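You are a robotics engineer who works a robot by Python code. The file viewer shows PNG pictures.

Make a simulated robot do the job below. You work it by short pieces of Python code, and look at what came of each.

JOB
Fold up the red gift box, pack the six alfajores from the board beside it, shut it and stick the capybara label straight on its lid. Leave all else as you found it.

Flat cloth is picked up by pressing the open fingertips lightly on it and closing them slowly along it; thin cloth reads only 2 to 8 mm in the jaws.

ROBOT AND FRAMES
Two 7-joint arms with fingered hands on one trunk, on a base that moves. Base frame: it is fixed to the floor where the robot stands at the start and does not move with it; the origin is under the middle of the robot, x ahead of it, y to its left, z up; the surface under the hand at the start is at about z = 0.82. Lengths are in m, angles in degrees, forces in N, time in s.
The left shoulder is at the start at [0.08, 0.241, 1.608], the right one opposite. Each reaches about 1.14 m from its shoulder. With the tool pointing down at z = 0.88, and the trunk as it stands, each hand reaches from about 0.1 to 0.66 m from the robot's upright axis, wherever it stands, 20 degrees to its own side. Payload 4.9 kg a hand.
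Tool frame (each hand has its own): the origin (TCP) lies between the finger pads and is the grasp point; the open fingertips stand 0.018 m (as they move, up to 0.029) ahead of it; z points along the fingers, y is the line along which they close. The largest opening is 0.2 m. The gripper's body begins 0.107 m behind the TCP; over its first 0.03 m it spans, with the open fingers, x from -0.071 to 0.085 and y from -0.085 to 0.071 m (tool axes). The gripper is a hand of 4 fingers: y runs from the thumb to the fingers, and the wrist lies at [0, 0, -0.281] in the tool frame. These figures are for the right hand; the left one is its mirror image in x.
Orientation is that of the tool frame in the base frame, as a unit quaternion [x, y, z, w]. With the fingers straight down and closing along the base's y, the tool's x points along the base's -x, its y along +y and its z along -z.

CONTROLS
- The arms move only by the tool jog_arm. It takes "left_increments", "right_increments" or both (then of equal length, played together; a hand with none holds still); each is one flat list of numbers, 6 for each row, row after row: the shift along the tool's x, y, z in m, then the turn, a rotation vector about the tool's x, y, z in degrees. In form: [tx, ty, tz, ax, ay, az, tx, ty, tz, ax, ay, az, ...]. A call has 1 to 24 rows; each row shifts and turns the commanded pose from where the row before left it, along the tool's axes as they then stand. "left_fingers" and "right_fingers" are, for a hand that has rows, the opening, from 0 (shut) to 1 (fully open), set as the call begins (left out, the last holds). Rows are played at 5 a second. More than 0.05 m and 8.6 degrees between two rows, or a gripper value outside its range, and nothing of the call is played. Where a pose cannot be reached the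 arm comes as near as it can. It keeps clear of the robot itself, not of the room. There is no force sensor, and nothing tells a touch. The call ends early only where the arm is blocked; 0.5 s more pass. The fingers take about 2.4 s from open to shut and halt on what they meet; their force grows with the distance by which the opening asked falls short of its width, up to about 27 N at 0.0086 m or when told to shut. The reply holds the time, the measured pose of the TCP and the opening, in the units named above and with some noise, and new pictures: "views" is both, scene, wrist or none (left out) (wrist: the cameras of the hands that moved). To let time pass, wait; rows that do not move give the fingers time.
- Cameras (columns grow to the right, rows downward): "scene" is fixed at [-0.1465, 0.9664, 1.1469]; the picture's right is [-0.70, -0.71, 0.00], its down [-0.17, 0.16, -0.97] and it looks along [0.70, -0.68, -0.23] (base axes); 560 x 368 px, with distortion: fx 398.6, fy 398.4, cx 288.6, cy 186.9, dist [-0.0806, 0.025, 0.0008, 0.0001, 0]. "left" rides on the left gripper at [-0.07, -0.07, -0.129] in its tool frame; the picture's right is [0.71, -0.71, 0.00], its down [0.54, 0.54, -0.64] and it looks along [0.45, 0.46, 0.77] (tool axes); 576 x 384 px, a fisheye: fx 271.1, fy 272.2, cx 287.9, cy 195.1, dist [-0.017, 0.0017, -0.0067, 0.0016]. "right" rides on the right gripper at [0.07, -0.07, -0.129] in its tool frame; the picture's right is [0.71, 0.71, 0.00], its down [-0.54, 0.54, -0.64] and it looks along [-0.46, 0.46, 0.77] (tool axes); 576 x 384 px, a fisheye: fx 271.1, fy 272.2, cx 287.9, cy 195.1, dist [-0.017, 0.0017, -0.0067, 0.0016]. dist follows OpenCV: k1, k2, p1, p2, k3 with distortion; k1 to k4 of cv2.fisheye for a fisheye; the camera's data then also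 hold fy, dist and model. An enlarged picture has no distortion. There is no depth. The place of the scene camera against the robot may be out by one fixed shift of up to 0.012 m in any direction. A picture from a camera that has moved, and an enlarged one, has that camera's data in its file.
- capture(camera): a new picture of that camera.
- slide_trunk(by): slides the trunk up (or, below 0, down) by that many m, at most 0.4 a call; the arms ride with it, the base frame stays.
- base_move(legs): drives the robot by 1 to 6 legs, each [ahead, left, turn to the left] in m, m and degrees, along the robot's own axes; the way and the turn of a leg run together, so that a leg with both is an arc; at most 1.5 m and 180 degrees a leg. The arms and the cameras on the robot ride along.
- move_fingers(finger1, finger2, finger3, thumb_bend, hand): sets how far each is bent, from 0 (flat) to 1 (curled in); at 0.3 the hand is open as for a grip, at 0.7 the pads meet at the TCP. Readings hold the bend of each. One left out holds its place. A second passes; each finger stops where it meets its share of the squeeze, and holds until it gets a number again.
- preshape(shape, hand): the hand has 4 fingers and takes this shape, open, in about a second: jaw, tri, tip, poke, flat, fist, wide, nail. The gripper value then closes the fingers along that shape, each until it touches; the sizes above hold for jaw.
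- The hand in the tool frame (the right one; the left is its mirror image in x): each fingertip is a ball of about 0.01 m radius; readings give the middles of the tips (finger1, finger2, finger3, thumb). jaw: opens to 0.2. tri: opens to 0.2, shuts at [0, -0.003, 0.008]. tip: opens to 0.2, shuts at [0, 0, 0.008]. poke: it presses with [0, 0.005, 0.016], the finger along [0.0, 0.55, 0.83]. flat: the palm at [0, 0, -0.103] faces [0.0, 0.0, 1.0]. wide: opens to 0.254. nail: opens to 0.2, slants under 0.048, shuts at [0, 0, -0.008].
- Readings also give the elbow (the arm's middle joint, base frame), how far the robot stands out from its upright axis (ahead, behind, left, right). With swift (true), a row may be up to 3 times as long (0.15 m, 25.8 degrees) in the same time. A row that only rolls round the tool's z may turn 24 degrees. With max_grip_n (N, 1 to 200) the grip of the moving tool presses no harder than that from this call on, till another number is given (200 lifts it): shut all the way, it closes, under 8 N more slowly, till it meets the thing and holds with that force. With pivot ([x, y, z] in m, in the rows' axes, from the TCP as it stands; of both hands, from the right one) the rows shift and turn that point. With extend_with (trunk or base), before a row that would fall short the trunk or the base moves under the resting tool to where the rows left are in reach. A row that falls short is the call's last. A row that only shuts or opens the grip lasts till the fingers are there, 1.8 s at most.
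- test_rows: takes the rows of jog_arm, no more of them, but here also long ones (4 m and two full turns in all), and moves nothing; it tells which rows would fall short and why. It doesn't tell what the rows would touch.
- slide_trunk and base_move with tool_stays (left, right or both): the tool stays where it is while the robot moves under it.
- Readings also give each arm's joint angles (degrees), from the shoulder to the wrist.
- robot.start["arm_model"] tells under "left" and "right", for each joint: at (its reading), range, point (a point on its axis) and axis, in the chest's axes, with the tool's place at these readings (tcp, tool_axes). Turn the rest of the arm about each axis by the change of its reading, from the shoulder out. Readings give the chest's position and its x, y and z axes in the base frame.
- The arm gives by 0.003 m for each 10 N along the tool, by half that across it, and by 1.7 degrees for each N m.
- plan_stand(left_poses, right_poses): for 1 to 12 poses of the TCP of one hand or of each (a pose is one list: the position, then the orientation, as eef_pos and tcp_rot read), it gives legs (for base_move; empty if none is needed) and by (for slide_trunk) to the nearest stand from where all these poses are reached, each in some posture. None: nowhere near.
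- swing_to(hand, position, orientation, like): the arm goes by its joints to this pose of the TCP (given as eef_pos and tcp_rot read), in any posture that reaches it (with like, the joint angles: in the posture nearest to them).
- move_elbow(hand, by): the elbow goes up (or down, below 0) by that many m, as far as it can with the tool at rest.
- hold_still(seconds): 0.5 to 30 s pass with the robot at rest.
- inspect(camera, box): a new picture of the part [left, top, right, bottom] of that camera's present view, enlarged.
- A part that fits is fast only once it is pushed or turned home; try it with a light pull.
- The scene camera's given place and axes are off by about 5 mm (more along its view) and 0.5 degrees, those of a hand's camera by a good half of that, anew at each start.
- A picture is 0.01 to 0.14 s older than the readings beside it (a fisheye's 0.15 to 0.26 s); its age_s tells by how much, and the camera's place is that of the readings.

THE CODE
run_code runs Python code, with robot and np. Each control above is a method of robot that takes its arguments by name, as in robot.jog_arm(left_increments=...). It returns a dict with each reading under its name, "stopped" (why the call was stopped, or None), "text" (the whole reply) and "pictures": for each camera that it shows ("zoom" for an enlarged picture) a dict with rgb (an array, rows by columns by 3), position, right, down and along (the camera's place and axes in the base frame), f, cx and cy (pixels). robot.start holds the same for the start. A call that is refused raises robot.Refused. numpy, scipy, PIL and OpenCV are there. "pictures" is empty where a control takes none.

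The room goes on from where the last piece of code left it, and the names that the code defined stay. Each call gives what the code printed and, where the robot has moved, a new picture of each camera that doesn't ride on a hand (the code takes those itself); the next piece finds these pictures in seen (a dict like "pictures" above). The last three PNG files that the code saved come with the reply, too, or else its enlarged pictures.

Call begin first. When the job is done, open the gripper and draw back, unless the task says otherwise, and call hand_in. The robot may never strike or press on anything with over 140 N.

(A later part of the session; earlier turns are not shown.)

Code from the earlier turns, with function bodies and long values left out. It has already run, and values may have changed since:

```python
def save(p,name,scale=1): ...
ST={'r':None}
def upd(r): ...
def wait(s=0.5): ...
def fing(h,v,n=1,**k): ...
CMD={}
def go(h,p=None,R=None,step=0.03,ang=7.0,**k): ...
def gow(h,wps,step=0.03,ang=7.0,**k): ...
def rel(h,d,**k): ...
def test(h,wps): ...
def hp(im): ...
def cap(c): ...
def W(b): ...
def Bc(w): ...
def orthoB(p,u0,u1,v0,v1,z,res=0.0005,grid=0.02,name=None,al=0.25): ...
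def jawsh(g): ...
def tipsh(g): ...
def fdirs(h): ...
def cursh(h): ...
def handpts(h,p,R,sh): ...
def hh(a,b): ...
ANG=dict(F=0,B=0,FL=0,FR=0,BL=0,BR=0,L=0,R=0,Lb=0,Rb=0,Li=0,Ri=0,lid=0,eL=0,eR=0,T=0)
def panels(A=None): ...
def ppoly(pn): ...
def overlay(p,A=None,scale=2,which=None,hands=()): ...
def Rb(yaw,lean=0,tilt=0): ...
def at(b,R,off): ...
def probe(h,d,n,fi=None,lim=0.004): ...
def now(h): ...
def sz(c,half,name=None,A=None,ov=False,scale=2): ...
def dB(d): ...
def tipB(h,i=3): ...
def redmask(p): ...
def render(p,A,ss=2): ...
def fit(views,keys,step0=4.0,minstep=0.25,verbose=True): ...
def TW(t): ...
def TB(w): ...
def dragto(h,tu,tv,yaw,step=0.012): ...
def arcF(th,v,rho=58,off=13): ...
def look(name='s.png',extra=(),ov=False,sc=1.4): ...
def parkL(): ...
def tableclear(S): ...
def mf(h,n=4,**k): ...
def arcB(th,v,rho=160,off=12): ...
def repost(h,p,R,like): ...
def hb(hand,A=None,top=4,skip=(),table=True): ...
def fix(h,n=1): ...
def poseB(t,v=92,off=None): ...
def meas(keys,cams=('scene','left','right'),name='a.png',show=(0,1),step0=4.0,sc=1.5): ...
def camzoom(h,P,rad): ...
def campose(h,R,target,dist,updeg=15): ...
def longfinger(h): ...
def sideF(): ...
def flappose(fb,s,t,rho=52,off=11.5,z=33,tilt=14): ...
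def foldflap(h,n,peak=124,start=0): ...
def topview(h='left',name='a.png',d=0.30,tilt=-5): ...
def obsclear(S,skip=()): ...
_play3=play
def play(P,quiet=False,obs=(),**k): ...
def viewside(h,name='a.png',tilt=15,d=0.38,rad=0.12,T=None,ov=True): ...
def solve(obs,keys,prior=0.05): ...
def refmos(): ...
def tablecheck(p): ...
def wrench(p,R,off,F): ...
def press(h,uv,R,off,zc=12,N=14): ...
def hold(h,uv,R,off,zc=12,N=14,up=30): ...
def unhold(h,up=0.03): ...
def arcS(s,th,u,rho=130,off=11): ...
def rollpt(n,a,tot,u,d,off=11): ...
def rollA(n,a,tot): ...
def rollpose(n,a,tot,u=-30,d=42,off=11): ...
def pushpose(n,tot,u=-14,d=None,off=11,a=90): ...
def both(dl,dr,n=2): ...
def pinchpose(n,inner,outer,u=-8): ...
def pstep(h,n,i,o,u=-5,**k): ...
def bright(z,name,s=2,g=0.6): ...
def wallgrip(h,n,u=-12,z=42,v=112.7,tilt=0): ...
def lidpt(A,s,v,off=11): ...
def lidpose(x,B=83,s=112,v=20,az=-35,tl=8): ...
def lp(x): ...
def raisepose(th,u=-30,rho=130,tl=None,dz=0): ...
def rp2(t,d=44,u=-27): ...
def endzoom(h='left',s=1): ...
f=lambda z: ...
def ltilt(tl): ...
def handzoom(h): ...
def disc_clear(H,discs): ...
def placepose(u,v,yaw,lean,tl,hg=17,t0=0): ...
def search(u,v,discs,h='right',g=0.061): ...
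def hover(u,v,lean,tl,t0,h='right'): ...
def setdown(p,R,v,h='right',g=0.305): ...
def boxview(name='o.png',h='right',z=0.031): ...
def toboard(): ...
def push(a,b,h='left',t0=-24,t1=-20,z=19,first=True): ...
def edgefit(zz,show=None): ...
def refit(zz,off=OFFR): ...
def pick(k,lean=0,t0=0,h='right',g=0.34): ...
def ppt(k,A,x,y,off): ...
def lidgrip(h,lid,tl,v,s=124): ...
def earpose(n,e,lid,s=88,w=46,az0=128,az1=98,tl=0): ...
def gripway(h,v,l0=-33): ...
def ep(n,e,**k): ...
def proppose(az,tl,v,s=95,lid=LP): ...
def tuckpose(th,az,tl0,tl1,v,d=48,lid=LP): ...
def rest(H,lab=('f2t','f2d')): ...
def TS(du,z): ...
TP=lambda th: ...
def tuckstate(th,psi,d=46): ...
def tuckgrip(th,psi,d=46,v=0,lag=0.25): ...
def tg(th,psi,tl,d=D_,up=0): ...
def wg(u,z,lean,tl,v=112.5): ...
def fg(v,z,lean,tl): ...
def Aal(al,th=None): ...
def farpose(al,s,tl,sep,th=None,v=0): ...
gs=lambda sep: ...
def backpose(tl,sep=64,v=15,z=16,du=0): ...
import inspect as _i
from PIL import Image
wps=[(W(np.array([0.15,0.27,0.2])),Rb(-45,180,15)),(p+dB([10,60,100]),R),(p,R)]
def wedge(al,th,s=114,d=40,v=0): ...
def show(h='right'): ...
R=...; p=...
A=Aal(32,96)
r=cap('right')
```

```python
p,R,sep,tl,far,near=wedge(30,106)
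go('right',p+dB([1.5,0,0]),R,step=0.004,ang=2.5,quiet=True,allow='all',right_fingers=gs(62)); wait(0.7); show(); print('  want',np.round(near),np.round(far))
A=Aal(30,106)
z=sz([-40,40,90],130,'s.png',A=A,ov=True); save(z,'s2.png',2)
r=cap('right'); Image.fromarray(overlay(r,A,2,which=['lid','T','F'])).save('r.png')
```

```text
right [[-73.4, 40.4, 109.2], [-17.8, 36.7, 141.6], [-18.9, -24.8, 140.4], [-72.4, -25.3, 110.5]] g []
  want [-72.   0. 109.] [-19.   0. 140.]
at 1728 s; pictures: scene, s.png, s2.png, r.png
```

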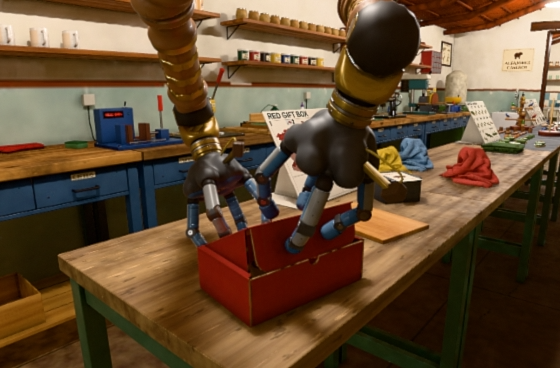

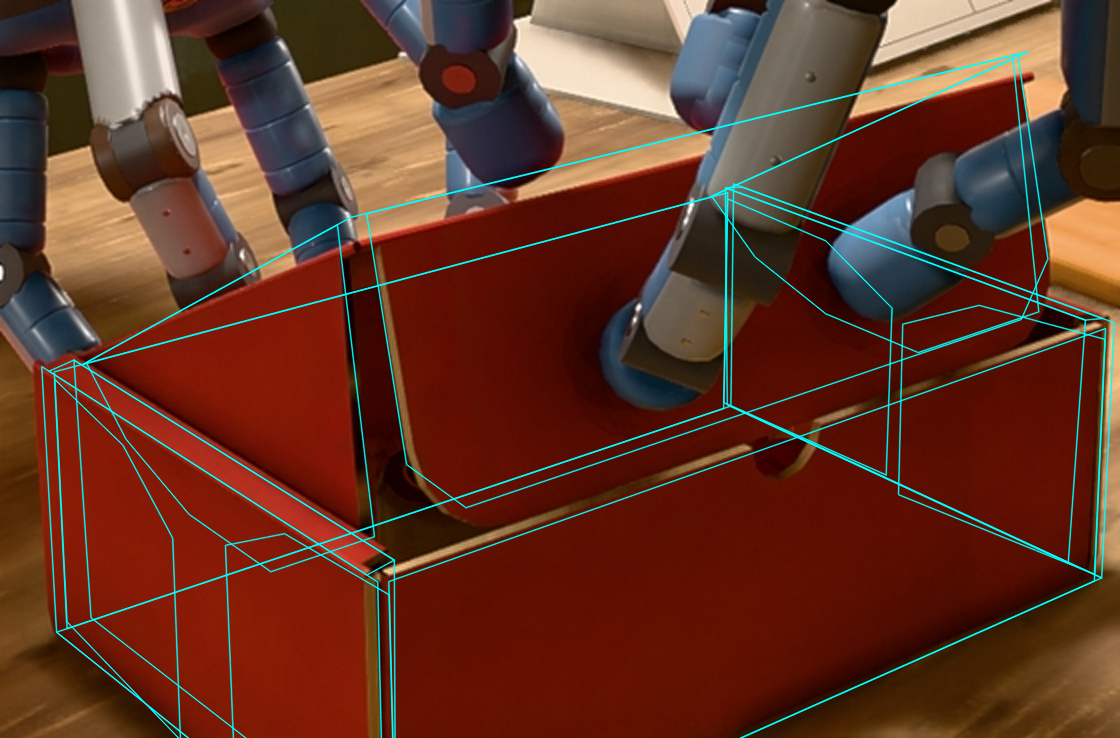

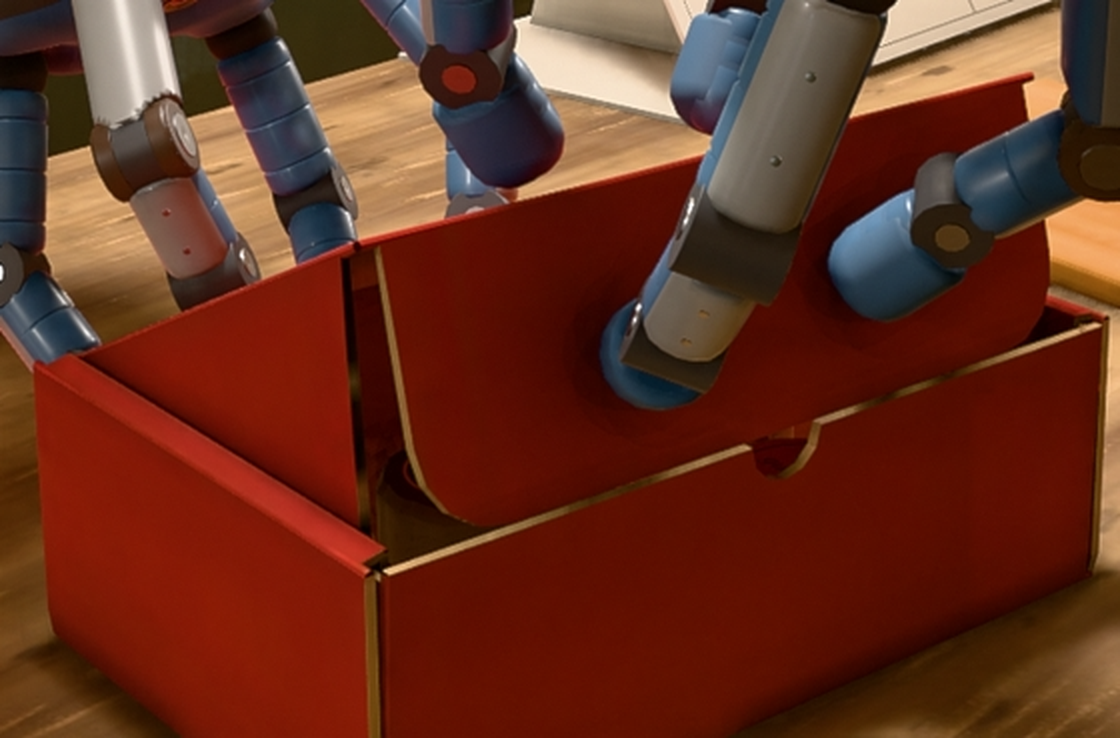

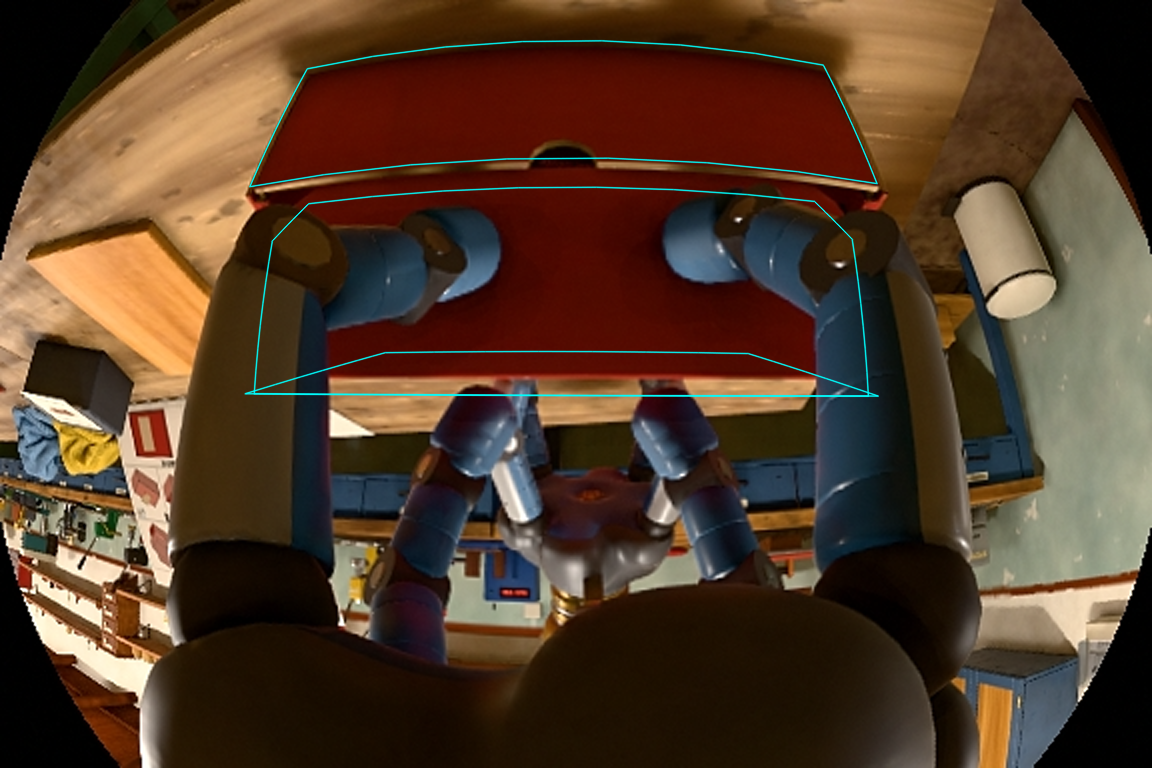

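```python
print({k:np.round(v[2]*1000).tolist() for k,v in panels().items() if k in('T','F','lid')})
ANG.update(Aal(27,105))
solve([(z,2,'lid',(291,105),(356,245)),(z,2,'lid',(291,-105),(1031,76)),(z,2,'T',(340,101),(412,462)),(z,2,'T',(294,101),(378,250)),(z,2,'B',(75,116),(50,632))],['u','lid','T'])
Image.fromarray(overlay(z,None,2)).save('s.png')
print(180-ANG['B']-ANG['lid'],ppt('T',None,357,0,0))
```

```text
{'F': [[-147.0, -113.0], [-75.0, -113.0], [-75.0, 113.0], [-147.0, 113.0]], 'lid': [[146.0, -105.0], [291.0, -105.0], [291.0, 105.0], [146.0, 105.0]], 'T': [[291.0, -101.0], [345.0, -101.0], [358.0, -88.0], [358.0, 88.0], [345.0, 101.0], [291.0, 101.0]]}
box [0.305  0.5405 0.82  ] yaw -5.05 {'lid': 61.7, 'T': 102.0} res [0, -3, 1, -4, 0, 5, -4, 2, 4, -2]
27.69514737163429 [-71.981    0.      76.3624]
at 1728 s; pictures: s.png
```

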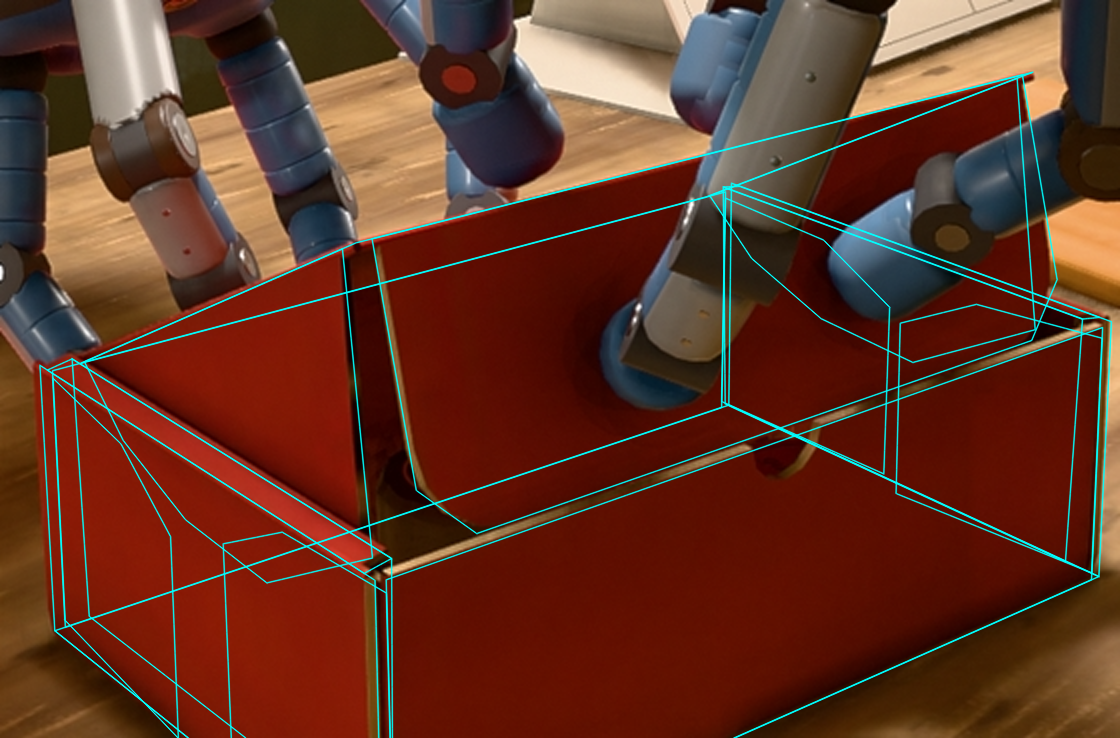

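```python
p0,R0=CMD['right']
gow('right',[(p0+dB([2,0,-1.5]),R0),(p0+dB([1.5,0,-6]),R0),(p0+dB([0,0,-12]),R0)],step=0.002,quiet=True,allow='all'); wait(0.5); show()
ANG.update(Aal(23,104))
z=sz([-40,40,90],130,'s.png')
r=cap('right'); Image.fromarray(overlay(r,None,2,which=['lid','T','F'])).save('r.png')
```

```text
right [[-74.7, 34.8, 100.3], [-20.4, 35.8, 131.1], [-21.2, -26.3, 130.5], [-73.9, -25.5, 100.2]] g []
at 1731 s; pictures: scene, s.png, r.png
```

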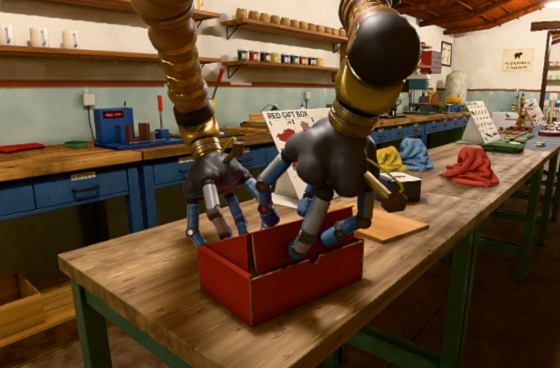

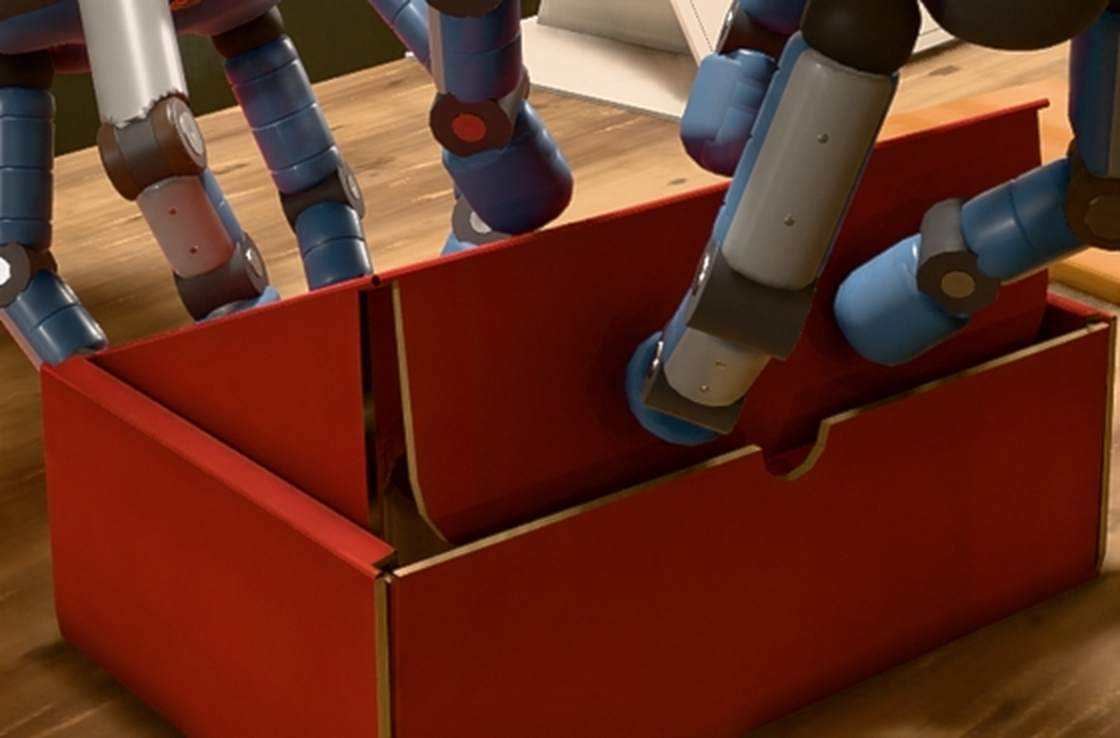

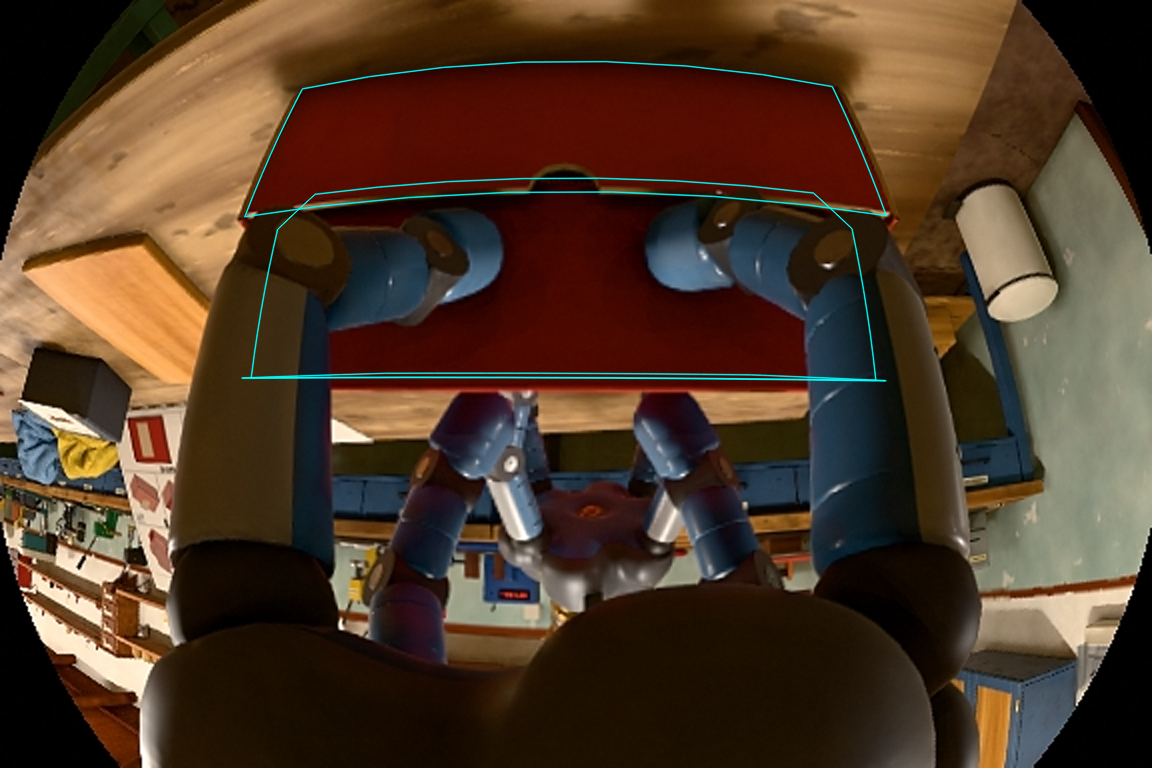

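```python
gow('right',[(p0+dB([-2.5,0,-22]),R0)],step=0.003,quiet=True,allow='all'); wait(0.3); show()
# rotate about the far tips
wps=[]
for al,s,tl in [(20,108,25),(19,108,18),(18,108,10),(17,108,3)]:
    wps.append(farpose(al,s,tl,62))
    print(np.round(Bc(wps[-1][0])*1000,1))
print(np.round(Bc(CMD['right'][0])*1000,1))
gow('right',wps,step=0.004,ang=3,quiet=True,allow='all'); wait(0.5); show()
ANG.update(Aal(17,96))
z=sz([-20,20,80],160,'s.png')
r=cap('right'); Image.fromarray(overlay(r,None,2,which=['lid','T','F'])).save('r.png')
```

```text
Traceback (most recent call last):
  File "code227", line 1, in <module>
    gow('right',[(p0+dB([-2.5,0,-22]),R0)],step=0.003,quiet=True,allow='all'); wait(0.3); show()
                                                                               ~~~~^^^^^
  File "code6", line 7, in wait
    def wait(s=0.5): return upd(robot.hold_still(seconds=s))
                                ~~~~~~~~~~~~~~~~^^^^^^^^^^^
Refused: 0.3 is not a number from 0.5 to 30
at 1732 s; pictures: scene
```

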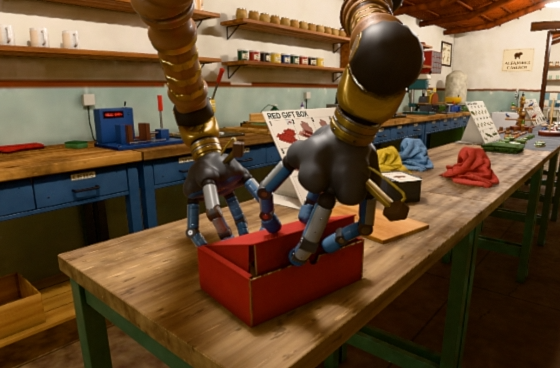

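```python
wait(0.5); show()
wps=[]
for al,s,tl in [(20,108,25),(19.5,108,18),(19,108,10),(18,108,3)]:
    wps.append(farpose(al,s,tl,62))
    print(np.round(Bc(wps[-1][0])*1000,1))
print(np.round(Bc(CMD['right'][0])*1000,1))
gow('right',wps,step=0.004,ang=3,quiet=True,allow='all'); wait(0.5); show()
ANG.update(Aal(18,96))
z=sz([-20,20,80],160,'s.png')
r=cap('right'); Image.fromarray(overlay(r,None,2,which=['lid','T','F'])).save('r.png')
```

```text
right [[-76.0, 33.5, 89.1], [-22.4, 32.1, 120.3], [-23.1, -28.1, 119.8], [-75.9, -27.8, 89.4]] g []
[-54.6   2.5 114.7]
[-55.5   2.5 117.7]
[-55.9   2.5 121.3]
[-56.1   2.5 123.5]
[-51.4   2.5 109.3]
right [[-87.5, 34.9, 115.8], [-24.3, 34.8, 119.0], [-26.5, -27.9, 118.7], [-86.4, -26.5, 115.7]] g []
at 1736 s; pictures: scene, s.png, r.png
```

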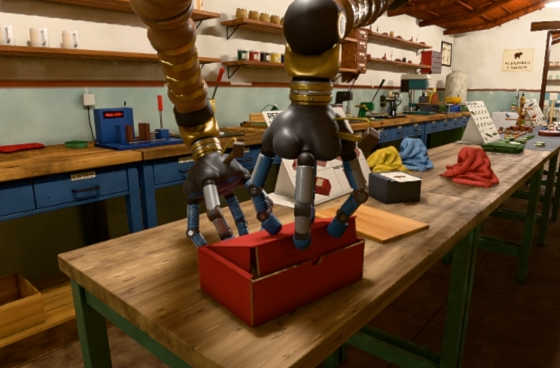

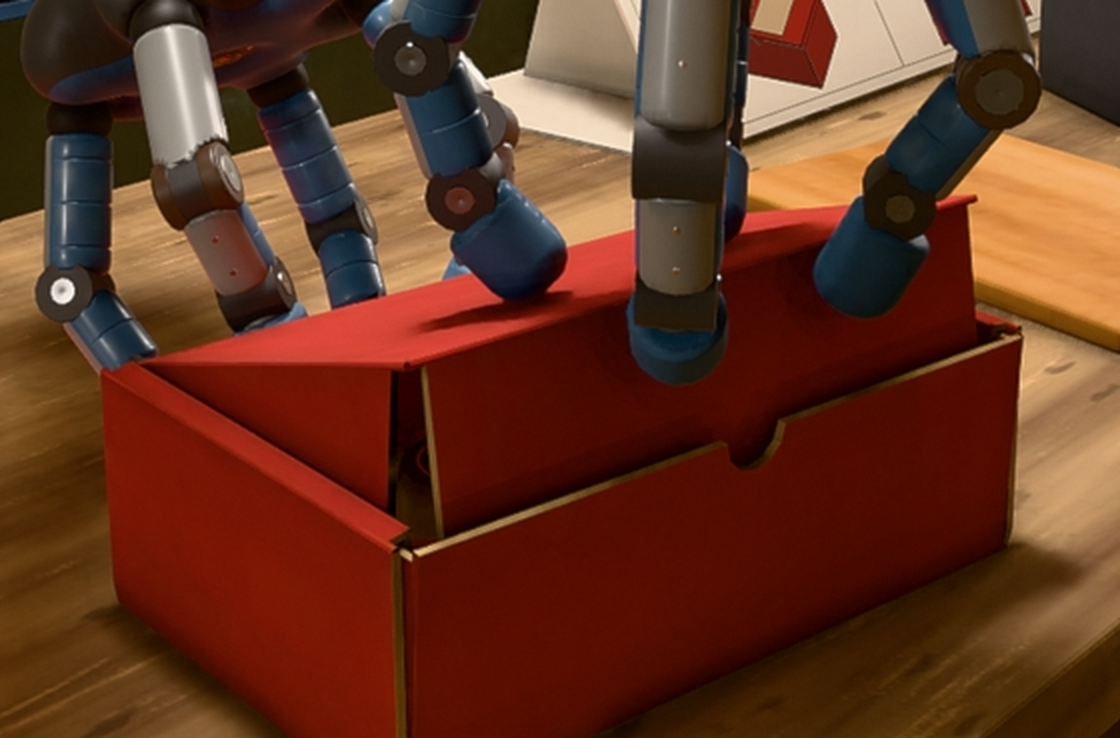

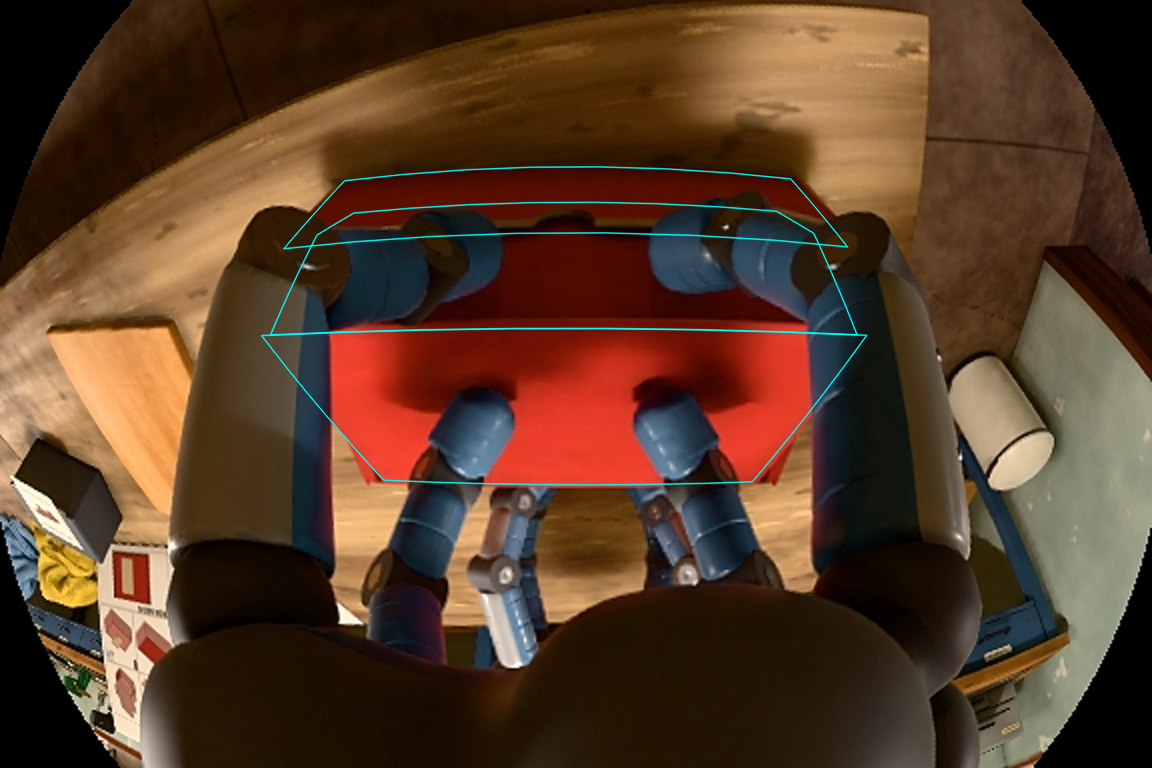

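```python
wps=[farpose(al,110,tl,62) for al,tl in [(16,0),(12,-4),(8,-8),(3,-10)]]
gow('right',wps,step=0.004,ang=3,quiet=True,allow='all'); wait(0.5); show()
ANG.update(Aal(3,91))
z=sz([-10,10,60],170,'s.png',ov=True); save(z,'s2.png',2)
r=cap('right'); Image.fromarray(overlay(r,None,2,which=['lid','T','F'])).save('r.png')
```

```text
right [[-97.0, 35.3, 102.3], [-36.1, 33.5, 91.3], [-36.4, -26.8, 91.8], [-96.1, -26.1, 101.8]] g []
at 1738 s; pictures: scene, s.png, s2.png, r.png
```

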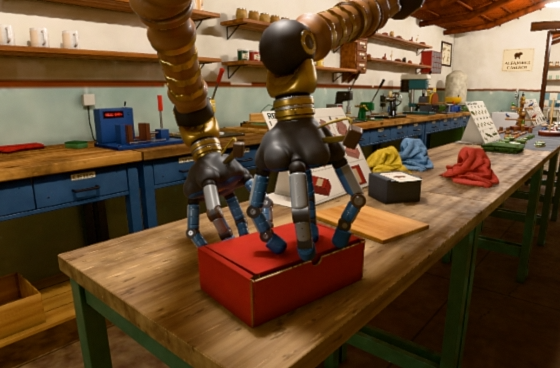

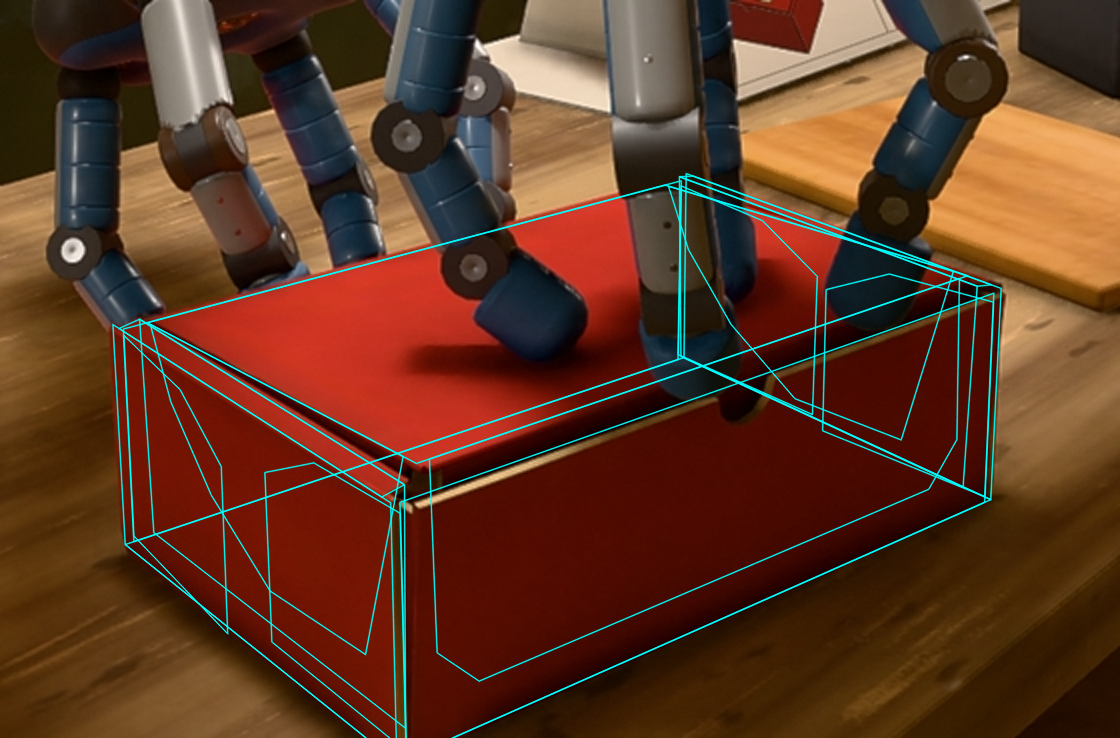

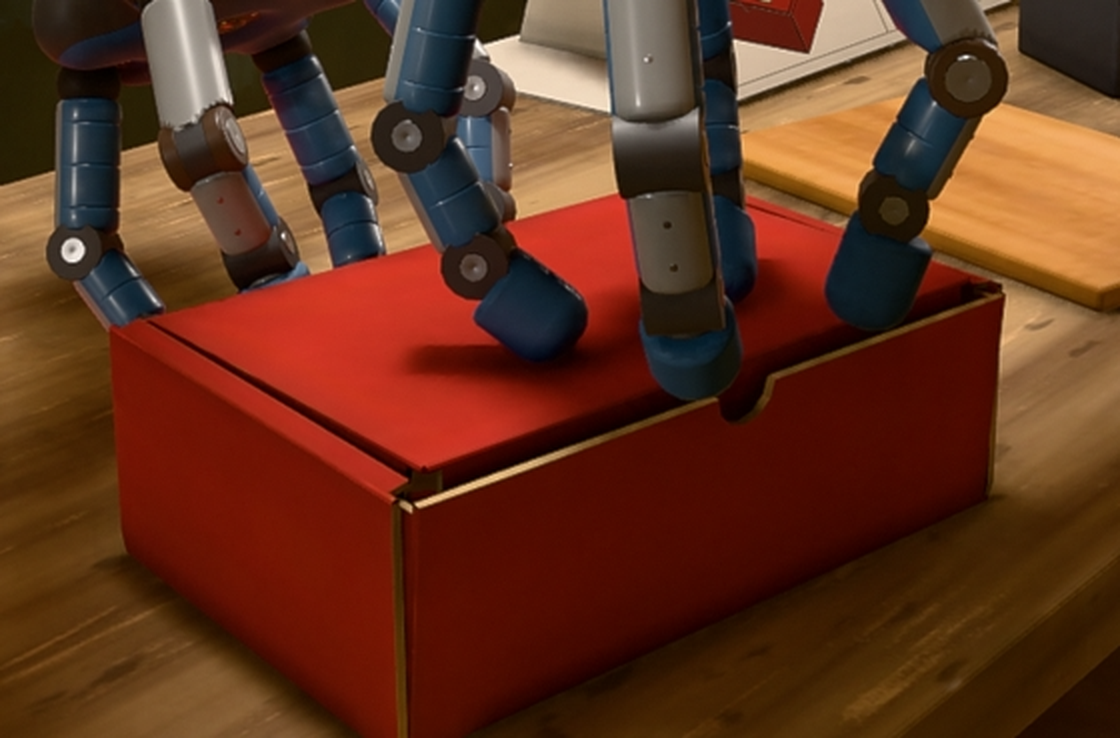

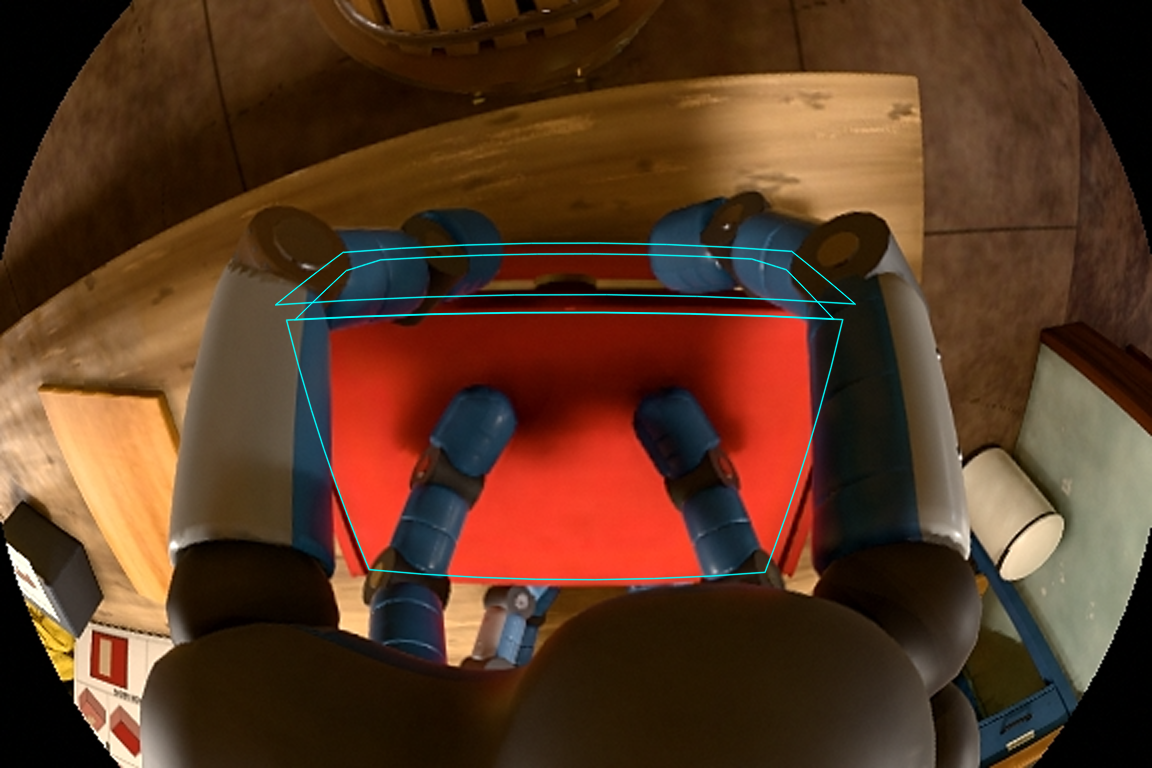

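```python
wps=[farpose(al,110,tl,62) for al,tl in [(0,-10),(-1.2,-10)]]
gow('right',wps,step=0.002,ang=3,quiet=True,allow='all'); wait(1.0); show()
z=sz([-10,10,60],170,'s1.png')
rel('right',[0,0,0.012],step=0.002,quiet=True,allow='all'); rel('right',[0,0,0.04],step=0.01,quiet=True,allow='all'); wait(2.0); show()
ANG.update(Aal(0,90))
z=sz([-10,10,60],170,'s2.png')
r=cap('right'); Image.fromarray(overlay(r,None,2,which=['lid','T','F'])).save('r.png')
```

```text
right [[-97.5, 34.5, 96.1], [-36.6, 32.9, 85.1], [-35.6, -27.7, 85.6], [-96.5, -27.0, 95.6]] g []
right [[-98.0, 35.4, 147.1], [-36.9, 35.4, 135.8], [-36.2, -26.9, 136.6], [-97.1, -26.0, 146.6]] g []
at 1745 s; pictures: scene, s1.png, s2.png, r.png
```

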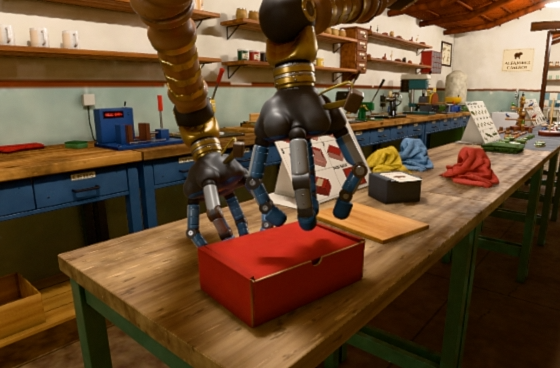

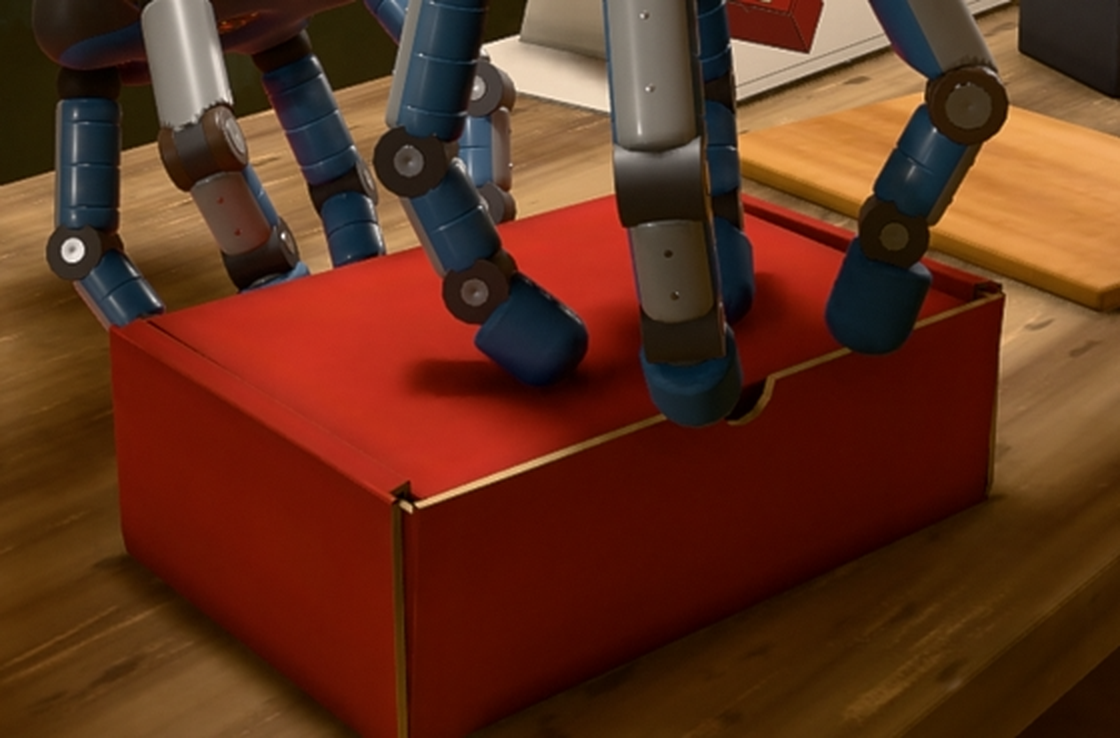

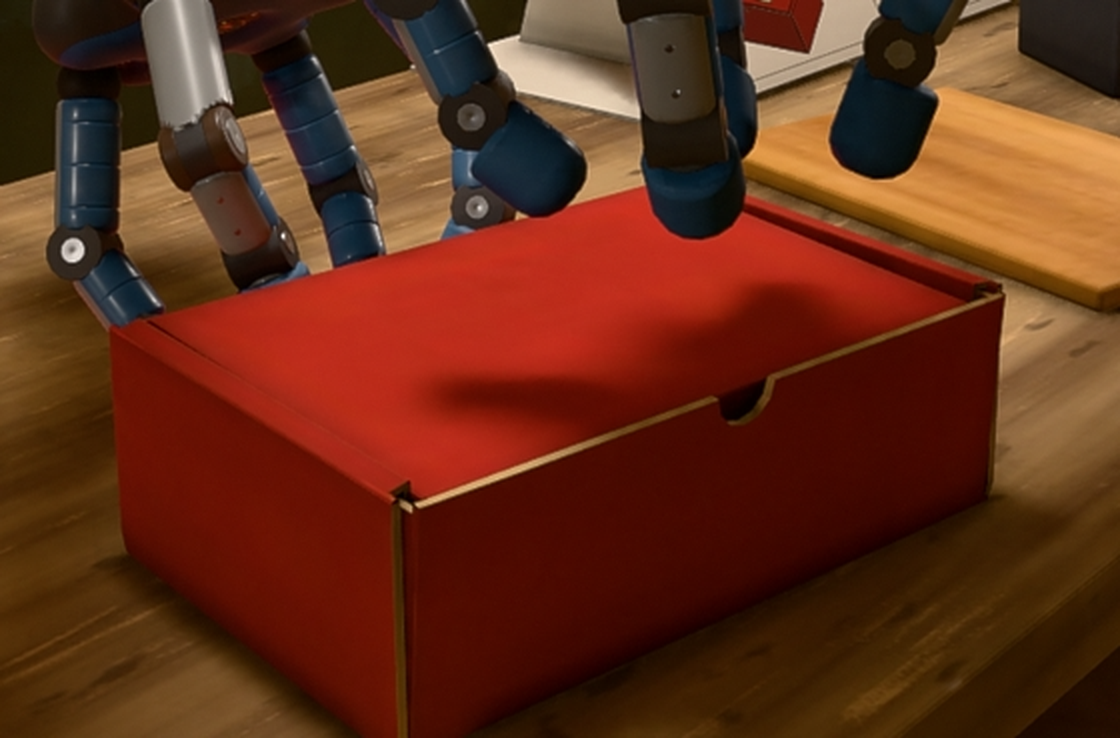

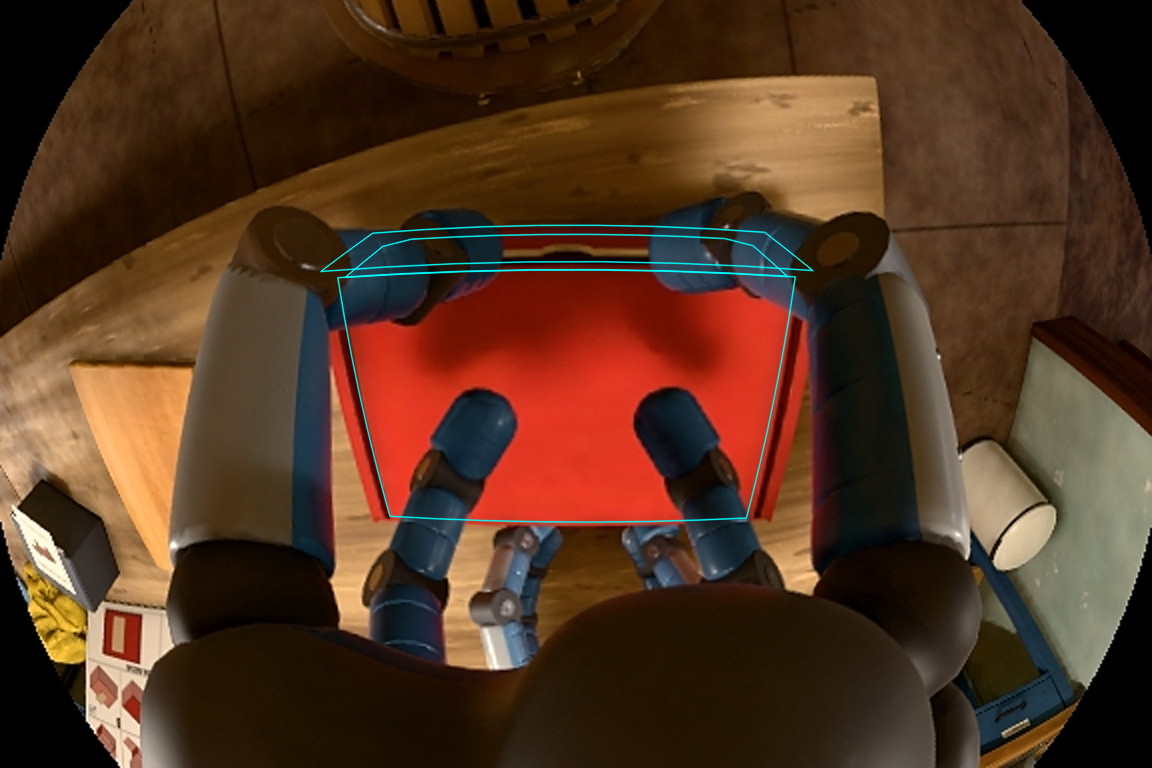

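```python
rel('left',dB([20,0,5]),step=0.01,allow='all',quiet=True)
p,R=backpose(30,du=15)
gow('left',[(p+dB([20,40,110]),R),(W(np.array([0.15,0.27,0.22])),Rb(-45,180,15))],quiet=True)
go('right',at([-40,0,200],Rb(45,0,-15),[0,0,0]),Rb(45,0,-15),right_fingers=1.0,quiet=True); wait(1.5)
r=cap('right'); Image.fromarray(overlay(r,None,2,which=['lid','F','B','L','R'])).save('r.png')
im=orthoB(r,-0.11,0.11,-0.14,0.14,0.075,res=0.0003,grid=0); Image.fromarray(im).save('o.png')
z=sz([0,0,50],180,'s.png')
```

```text
at 1753 s; pictures: scene, r.png, o.png, s.png
```

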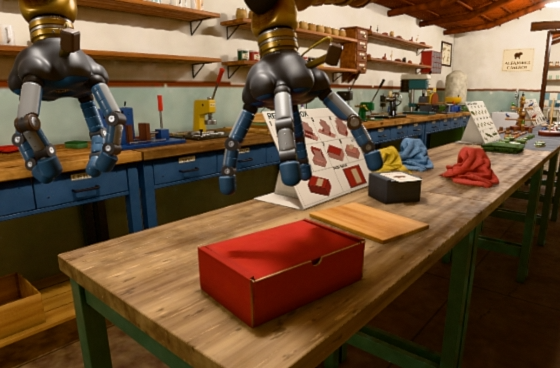

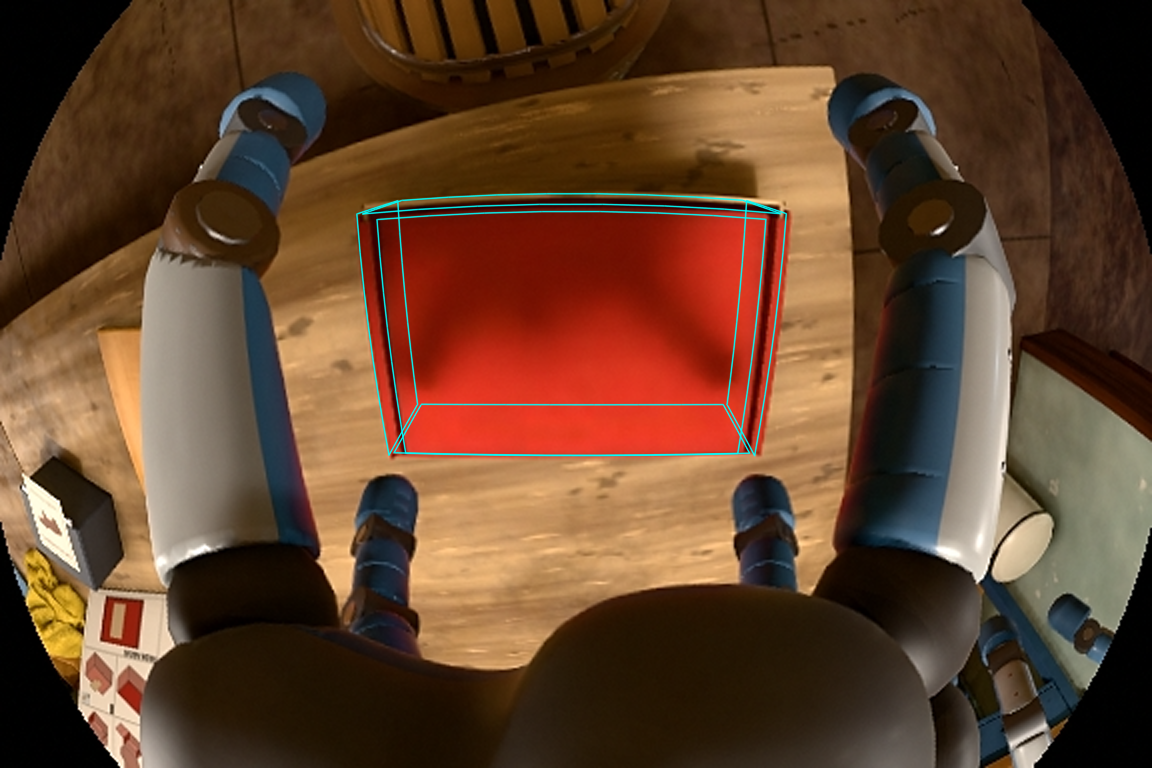

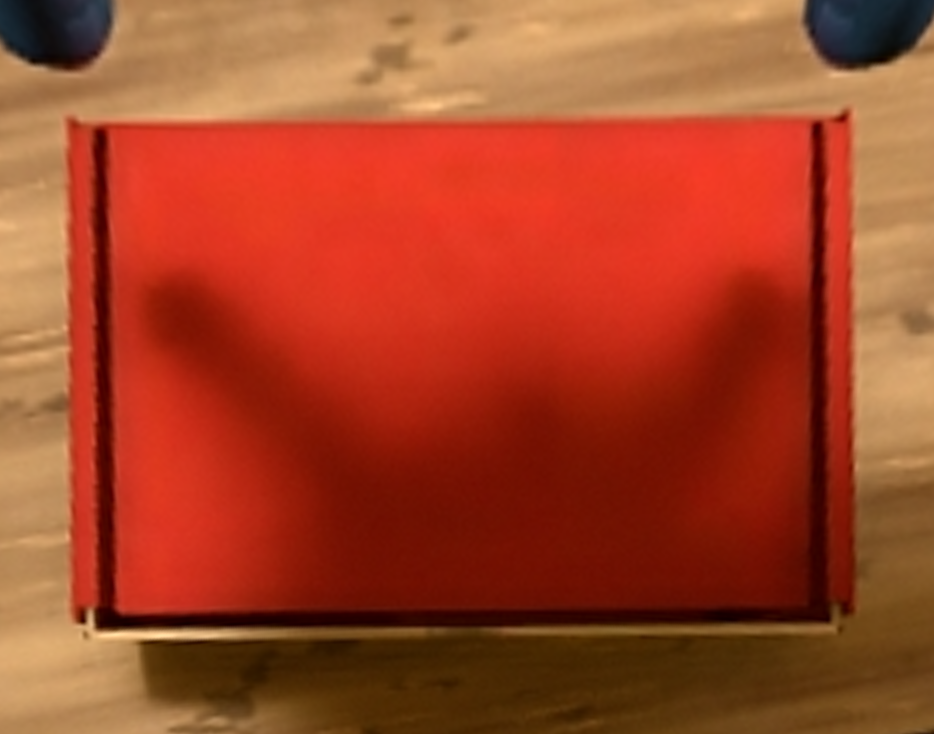

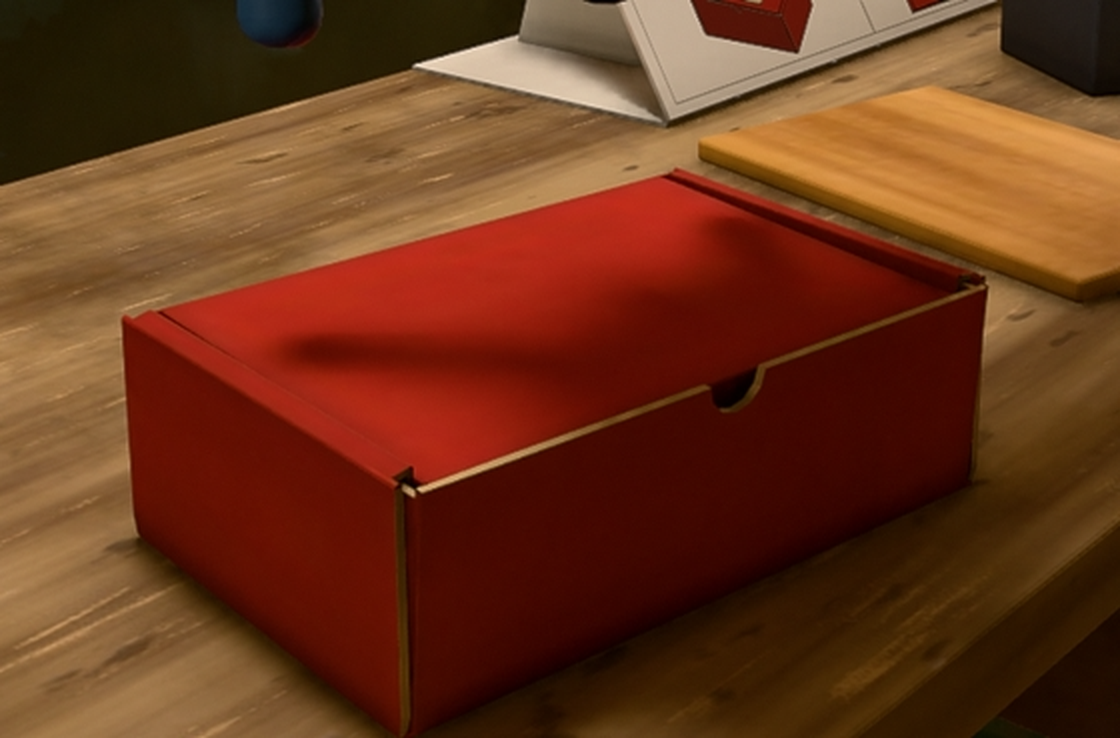

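```python
ANG.update(Aal(-0.5,88)); ANG['F']=86.5
print(tipsh(0.2),tipsh(0.155))
for yaw in (0,180):
  for z in (60,66):
    R=Rb(yaw); p=at([-2,2.5,z],R,[0,0,0])
    print(yaw,z,hb(handpts('right',p,R,tipsh(0.2))),hb(handpts('right',p,R,tipsh(0.157))))
R=Rb(0)
print(test('right',[(at([-2,2.5,150],R,[0,0,0]),R),(at([-2,2.5,62],R,[0,0,0]),R)]))
```

```text
[(0.146, -0.012), (0.11, 0.008), (0.146, -0.012), (0.11, 0.008)] [(0.146, -0.012), (0.0875, 0.008), (0.146, -0.012), (0.0875, 0.008)]
0 60 [(5, 'R', 'f3d'), (5, 'Rb', 'f3d'), (9, 'L', 'f1d'), (9, 'Lb', 'f1d')] [(0, 'B', 'f2t'), (0, 'F', 'f4d'), (4, 'lid', 'f2d'), (5, 'R', 'f3d')]
0 66 [(9, 'R', 'f3d'), (9, 'Rb', 'f3d'), (12, 'L', 'f1d'), (12, 'Lb', 'f1d')] [(0, 'B', 'f2t'), (0, 'F', 'f4d'), (2, 'lid', 'f2d'), (7, 'T', 'f4t')]
180 60 [(5, 'R', 'f1d'), (5, 'Rb', 'f1d'), (9, 'L', 'f3d'), (9, 'Lb', 'f3d')] [(0, 'B', 'f4t'), (0, 'F', 'f2d'), (4, 'lid', 'f4d'), (5, 'R', 'f1d')]
180 66 [(9, 'R', 'f1d'), (9, 'Rb', 'f1d'), (12, 'L', 'f3d'), (12, 'Lb', 'f3d')] [(0, 'B', 'f4t'), (0, 'F', 'f2d'), (2, 'lid', 'f4d'), (7, 'T', 'f2t')]
every row is in reach
right fingertips at the last pose, as now bent (base frame): [[0.313, 0.653, 0.875], [0.413, 0.534, 0.875], [0.293, 0.435, 0.875], [0.194, 0.554, 0.875]]
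at 1753 s; pictures: scene
```

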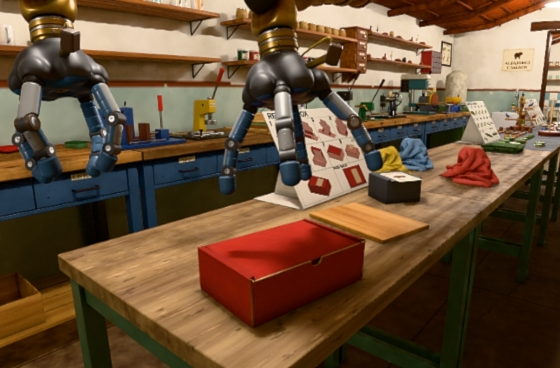

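```python
R=Rb(0)
upd(robot.preshape(shape='tip',hand='right')); wait(0.5)
go('right',at([-2.5,2.5,150],R,[0,0,0]),R,quiet=True)
go('right',at([-2.5,2.5,64],R,[0,0,0]),R,step=0.012,quiet=True); wait(0.5); show()
fing('right',0.84,2); wait(0.5); show()
r=fing('right',0.72,3,max_grip_n=4); wait(1.5); show()
print([ (k,v) for k,v in ST['r'].items() if k.startswith('right') and ('grip' in k or 'finger' in k)])
z=sz([0,0,50],180,'s.png')
```

```text
right [[-1.5, 148.2, 74.6], [107.7, 2.2, 55.0], [-1.8, -143.2, 77.0], [-111.9, 3.1, 55.4]] g []
right [[-1.0, 145.9, 73.7], [91.8, 3.0, 55.3], [-3.3, -140.1, 73.5], [-96.4, 3.4, 55.9]] g []
right [[-1.8, 139.8, 69.4], [78.9, 2.2, 56.9], [-2.9, -131.5, 70.7], [-88.9, 3.1, 56.8]] g []
[('right_finger_gap', 0.1446), ('right_fingertips', [[0.1367, 0.0, -0.0053], [-0.0004, 0.0815, 0.0075], [-0.1346, 0.0003, -0.0054], [-0.0004, -0.0863, 0.0083]])]
at 1765 s; pictures: scene, s.png
```

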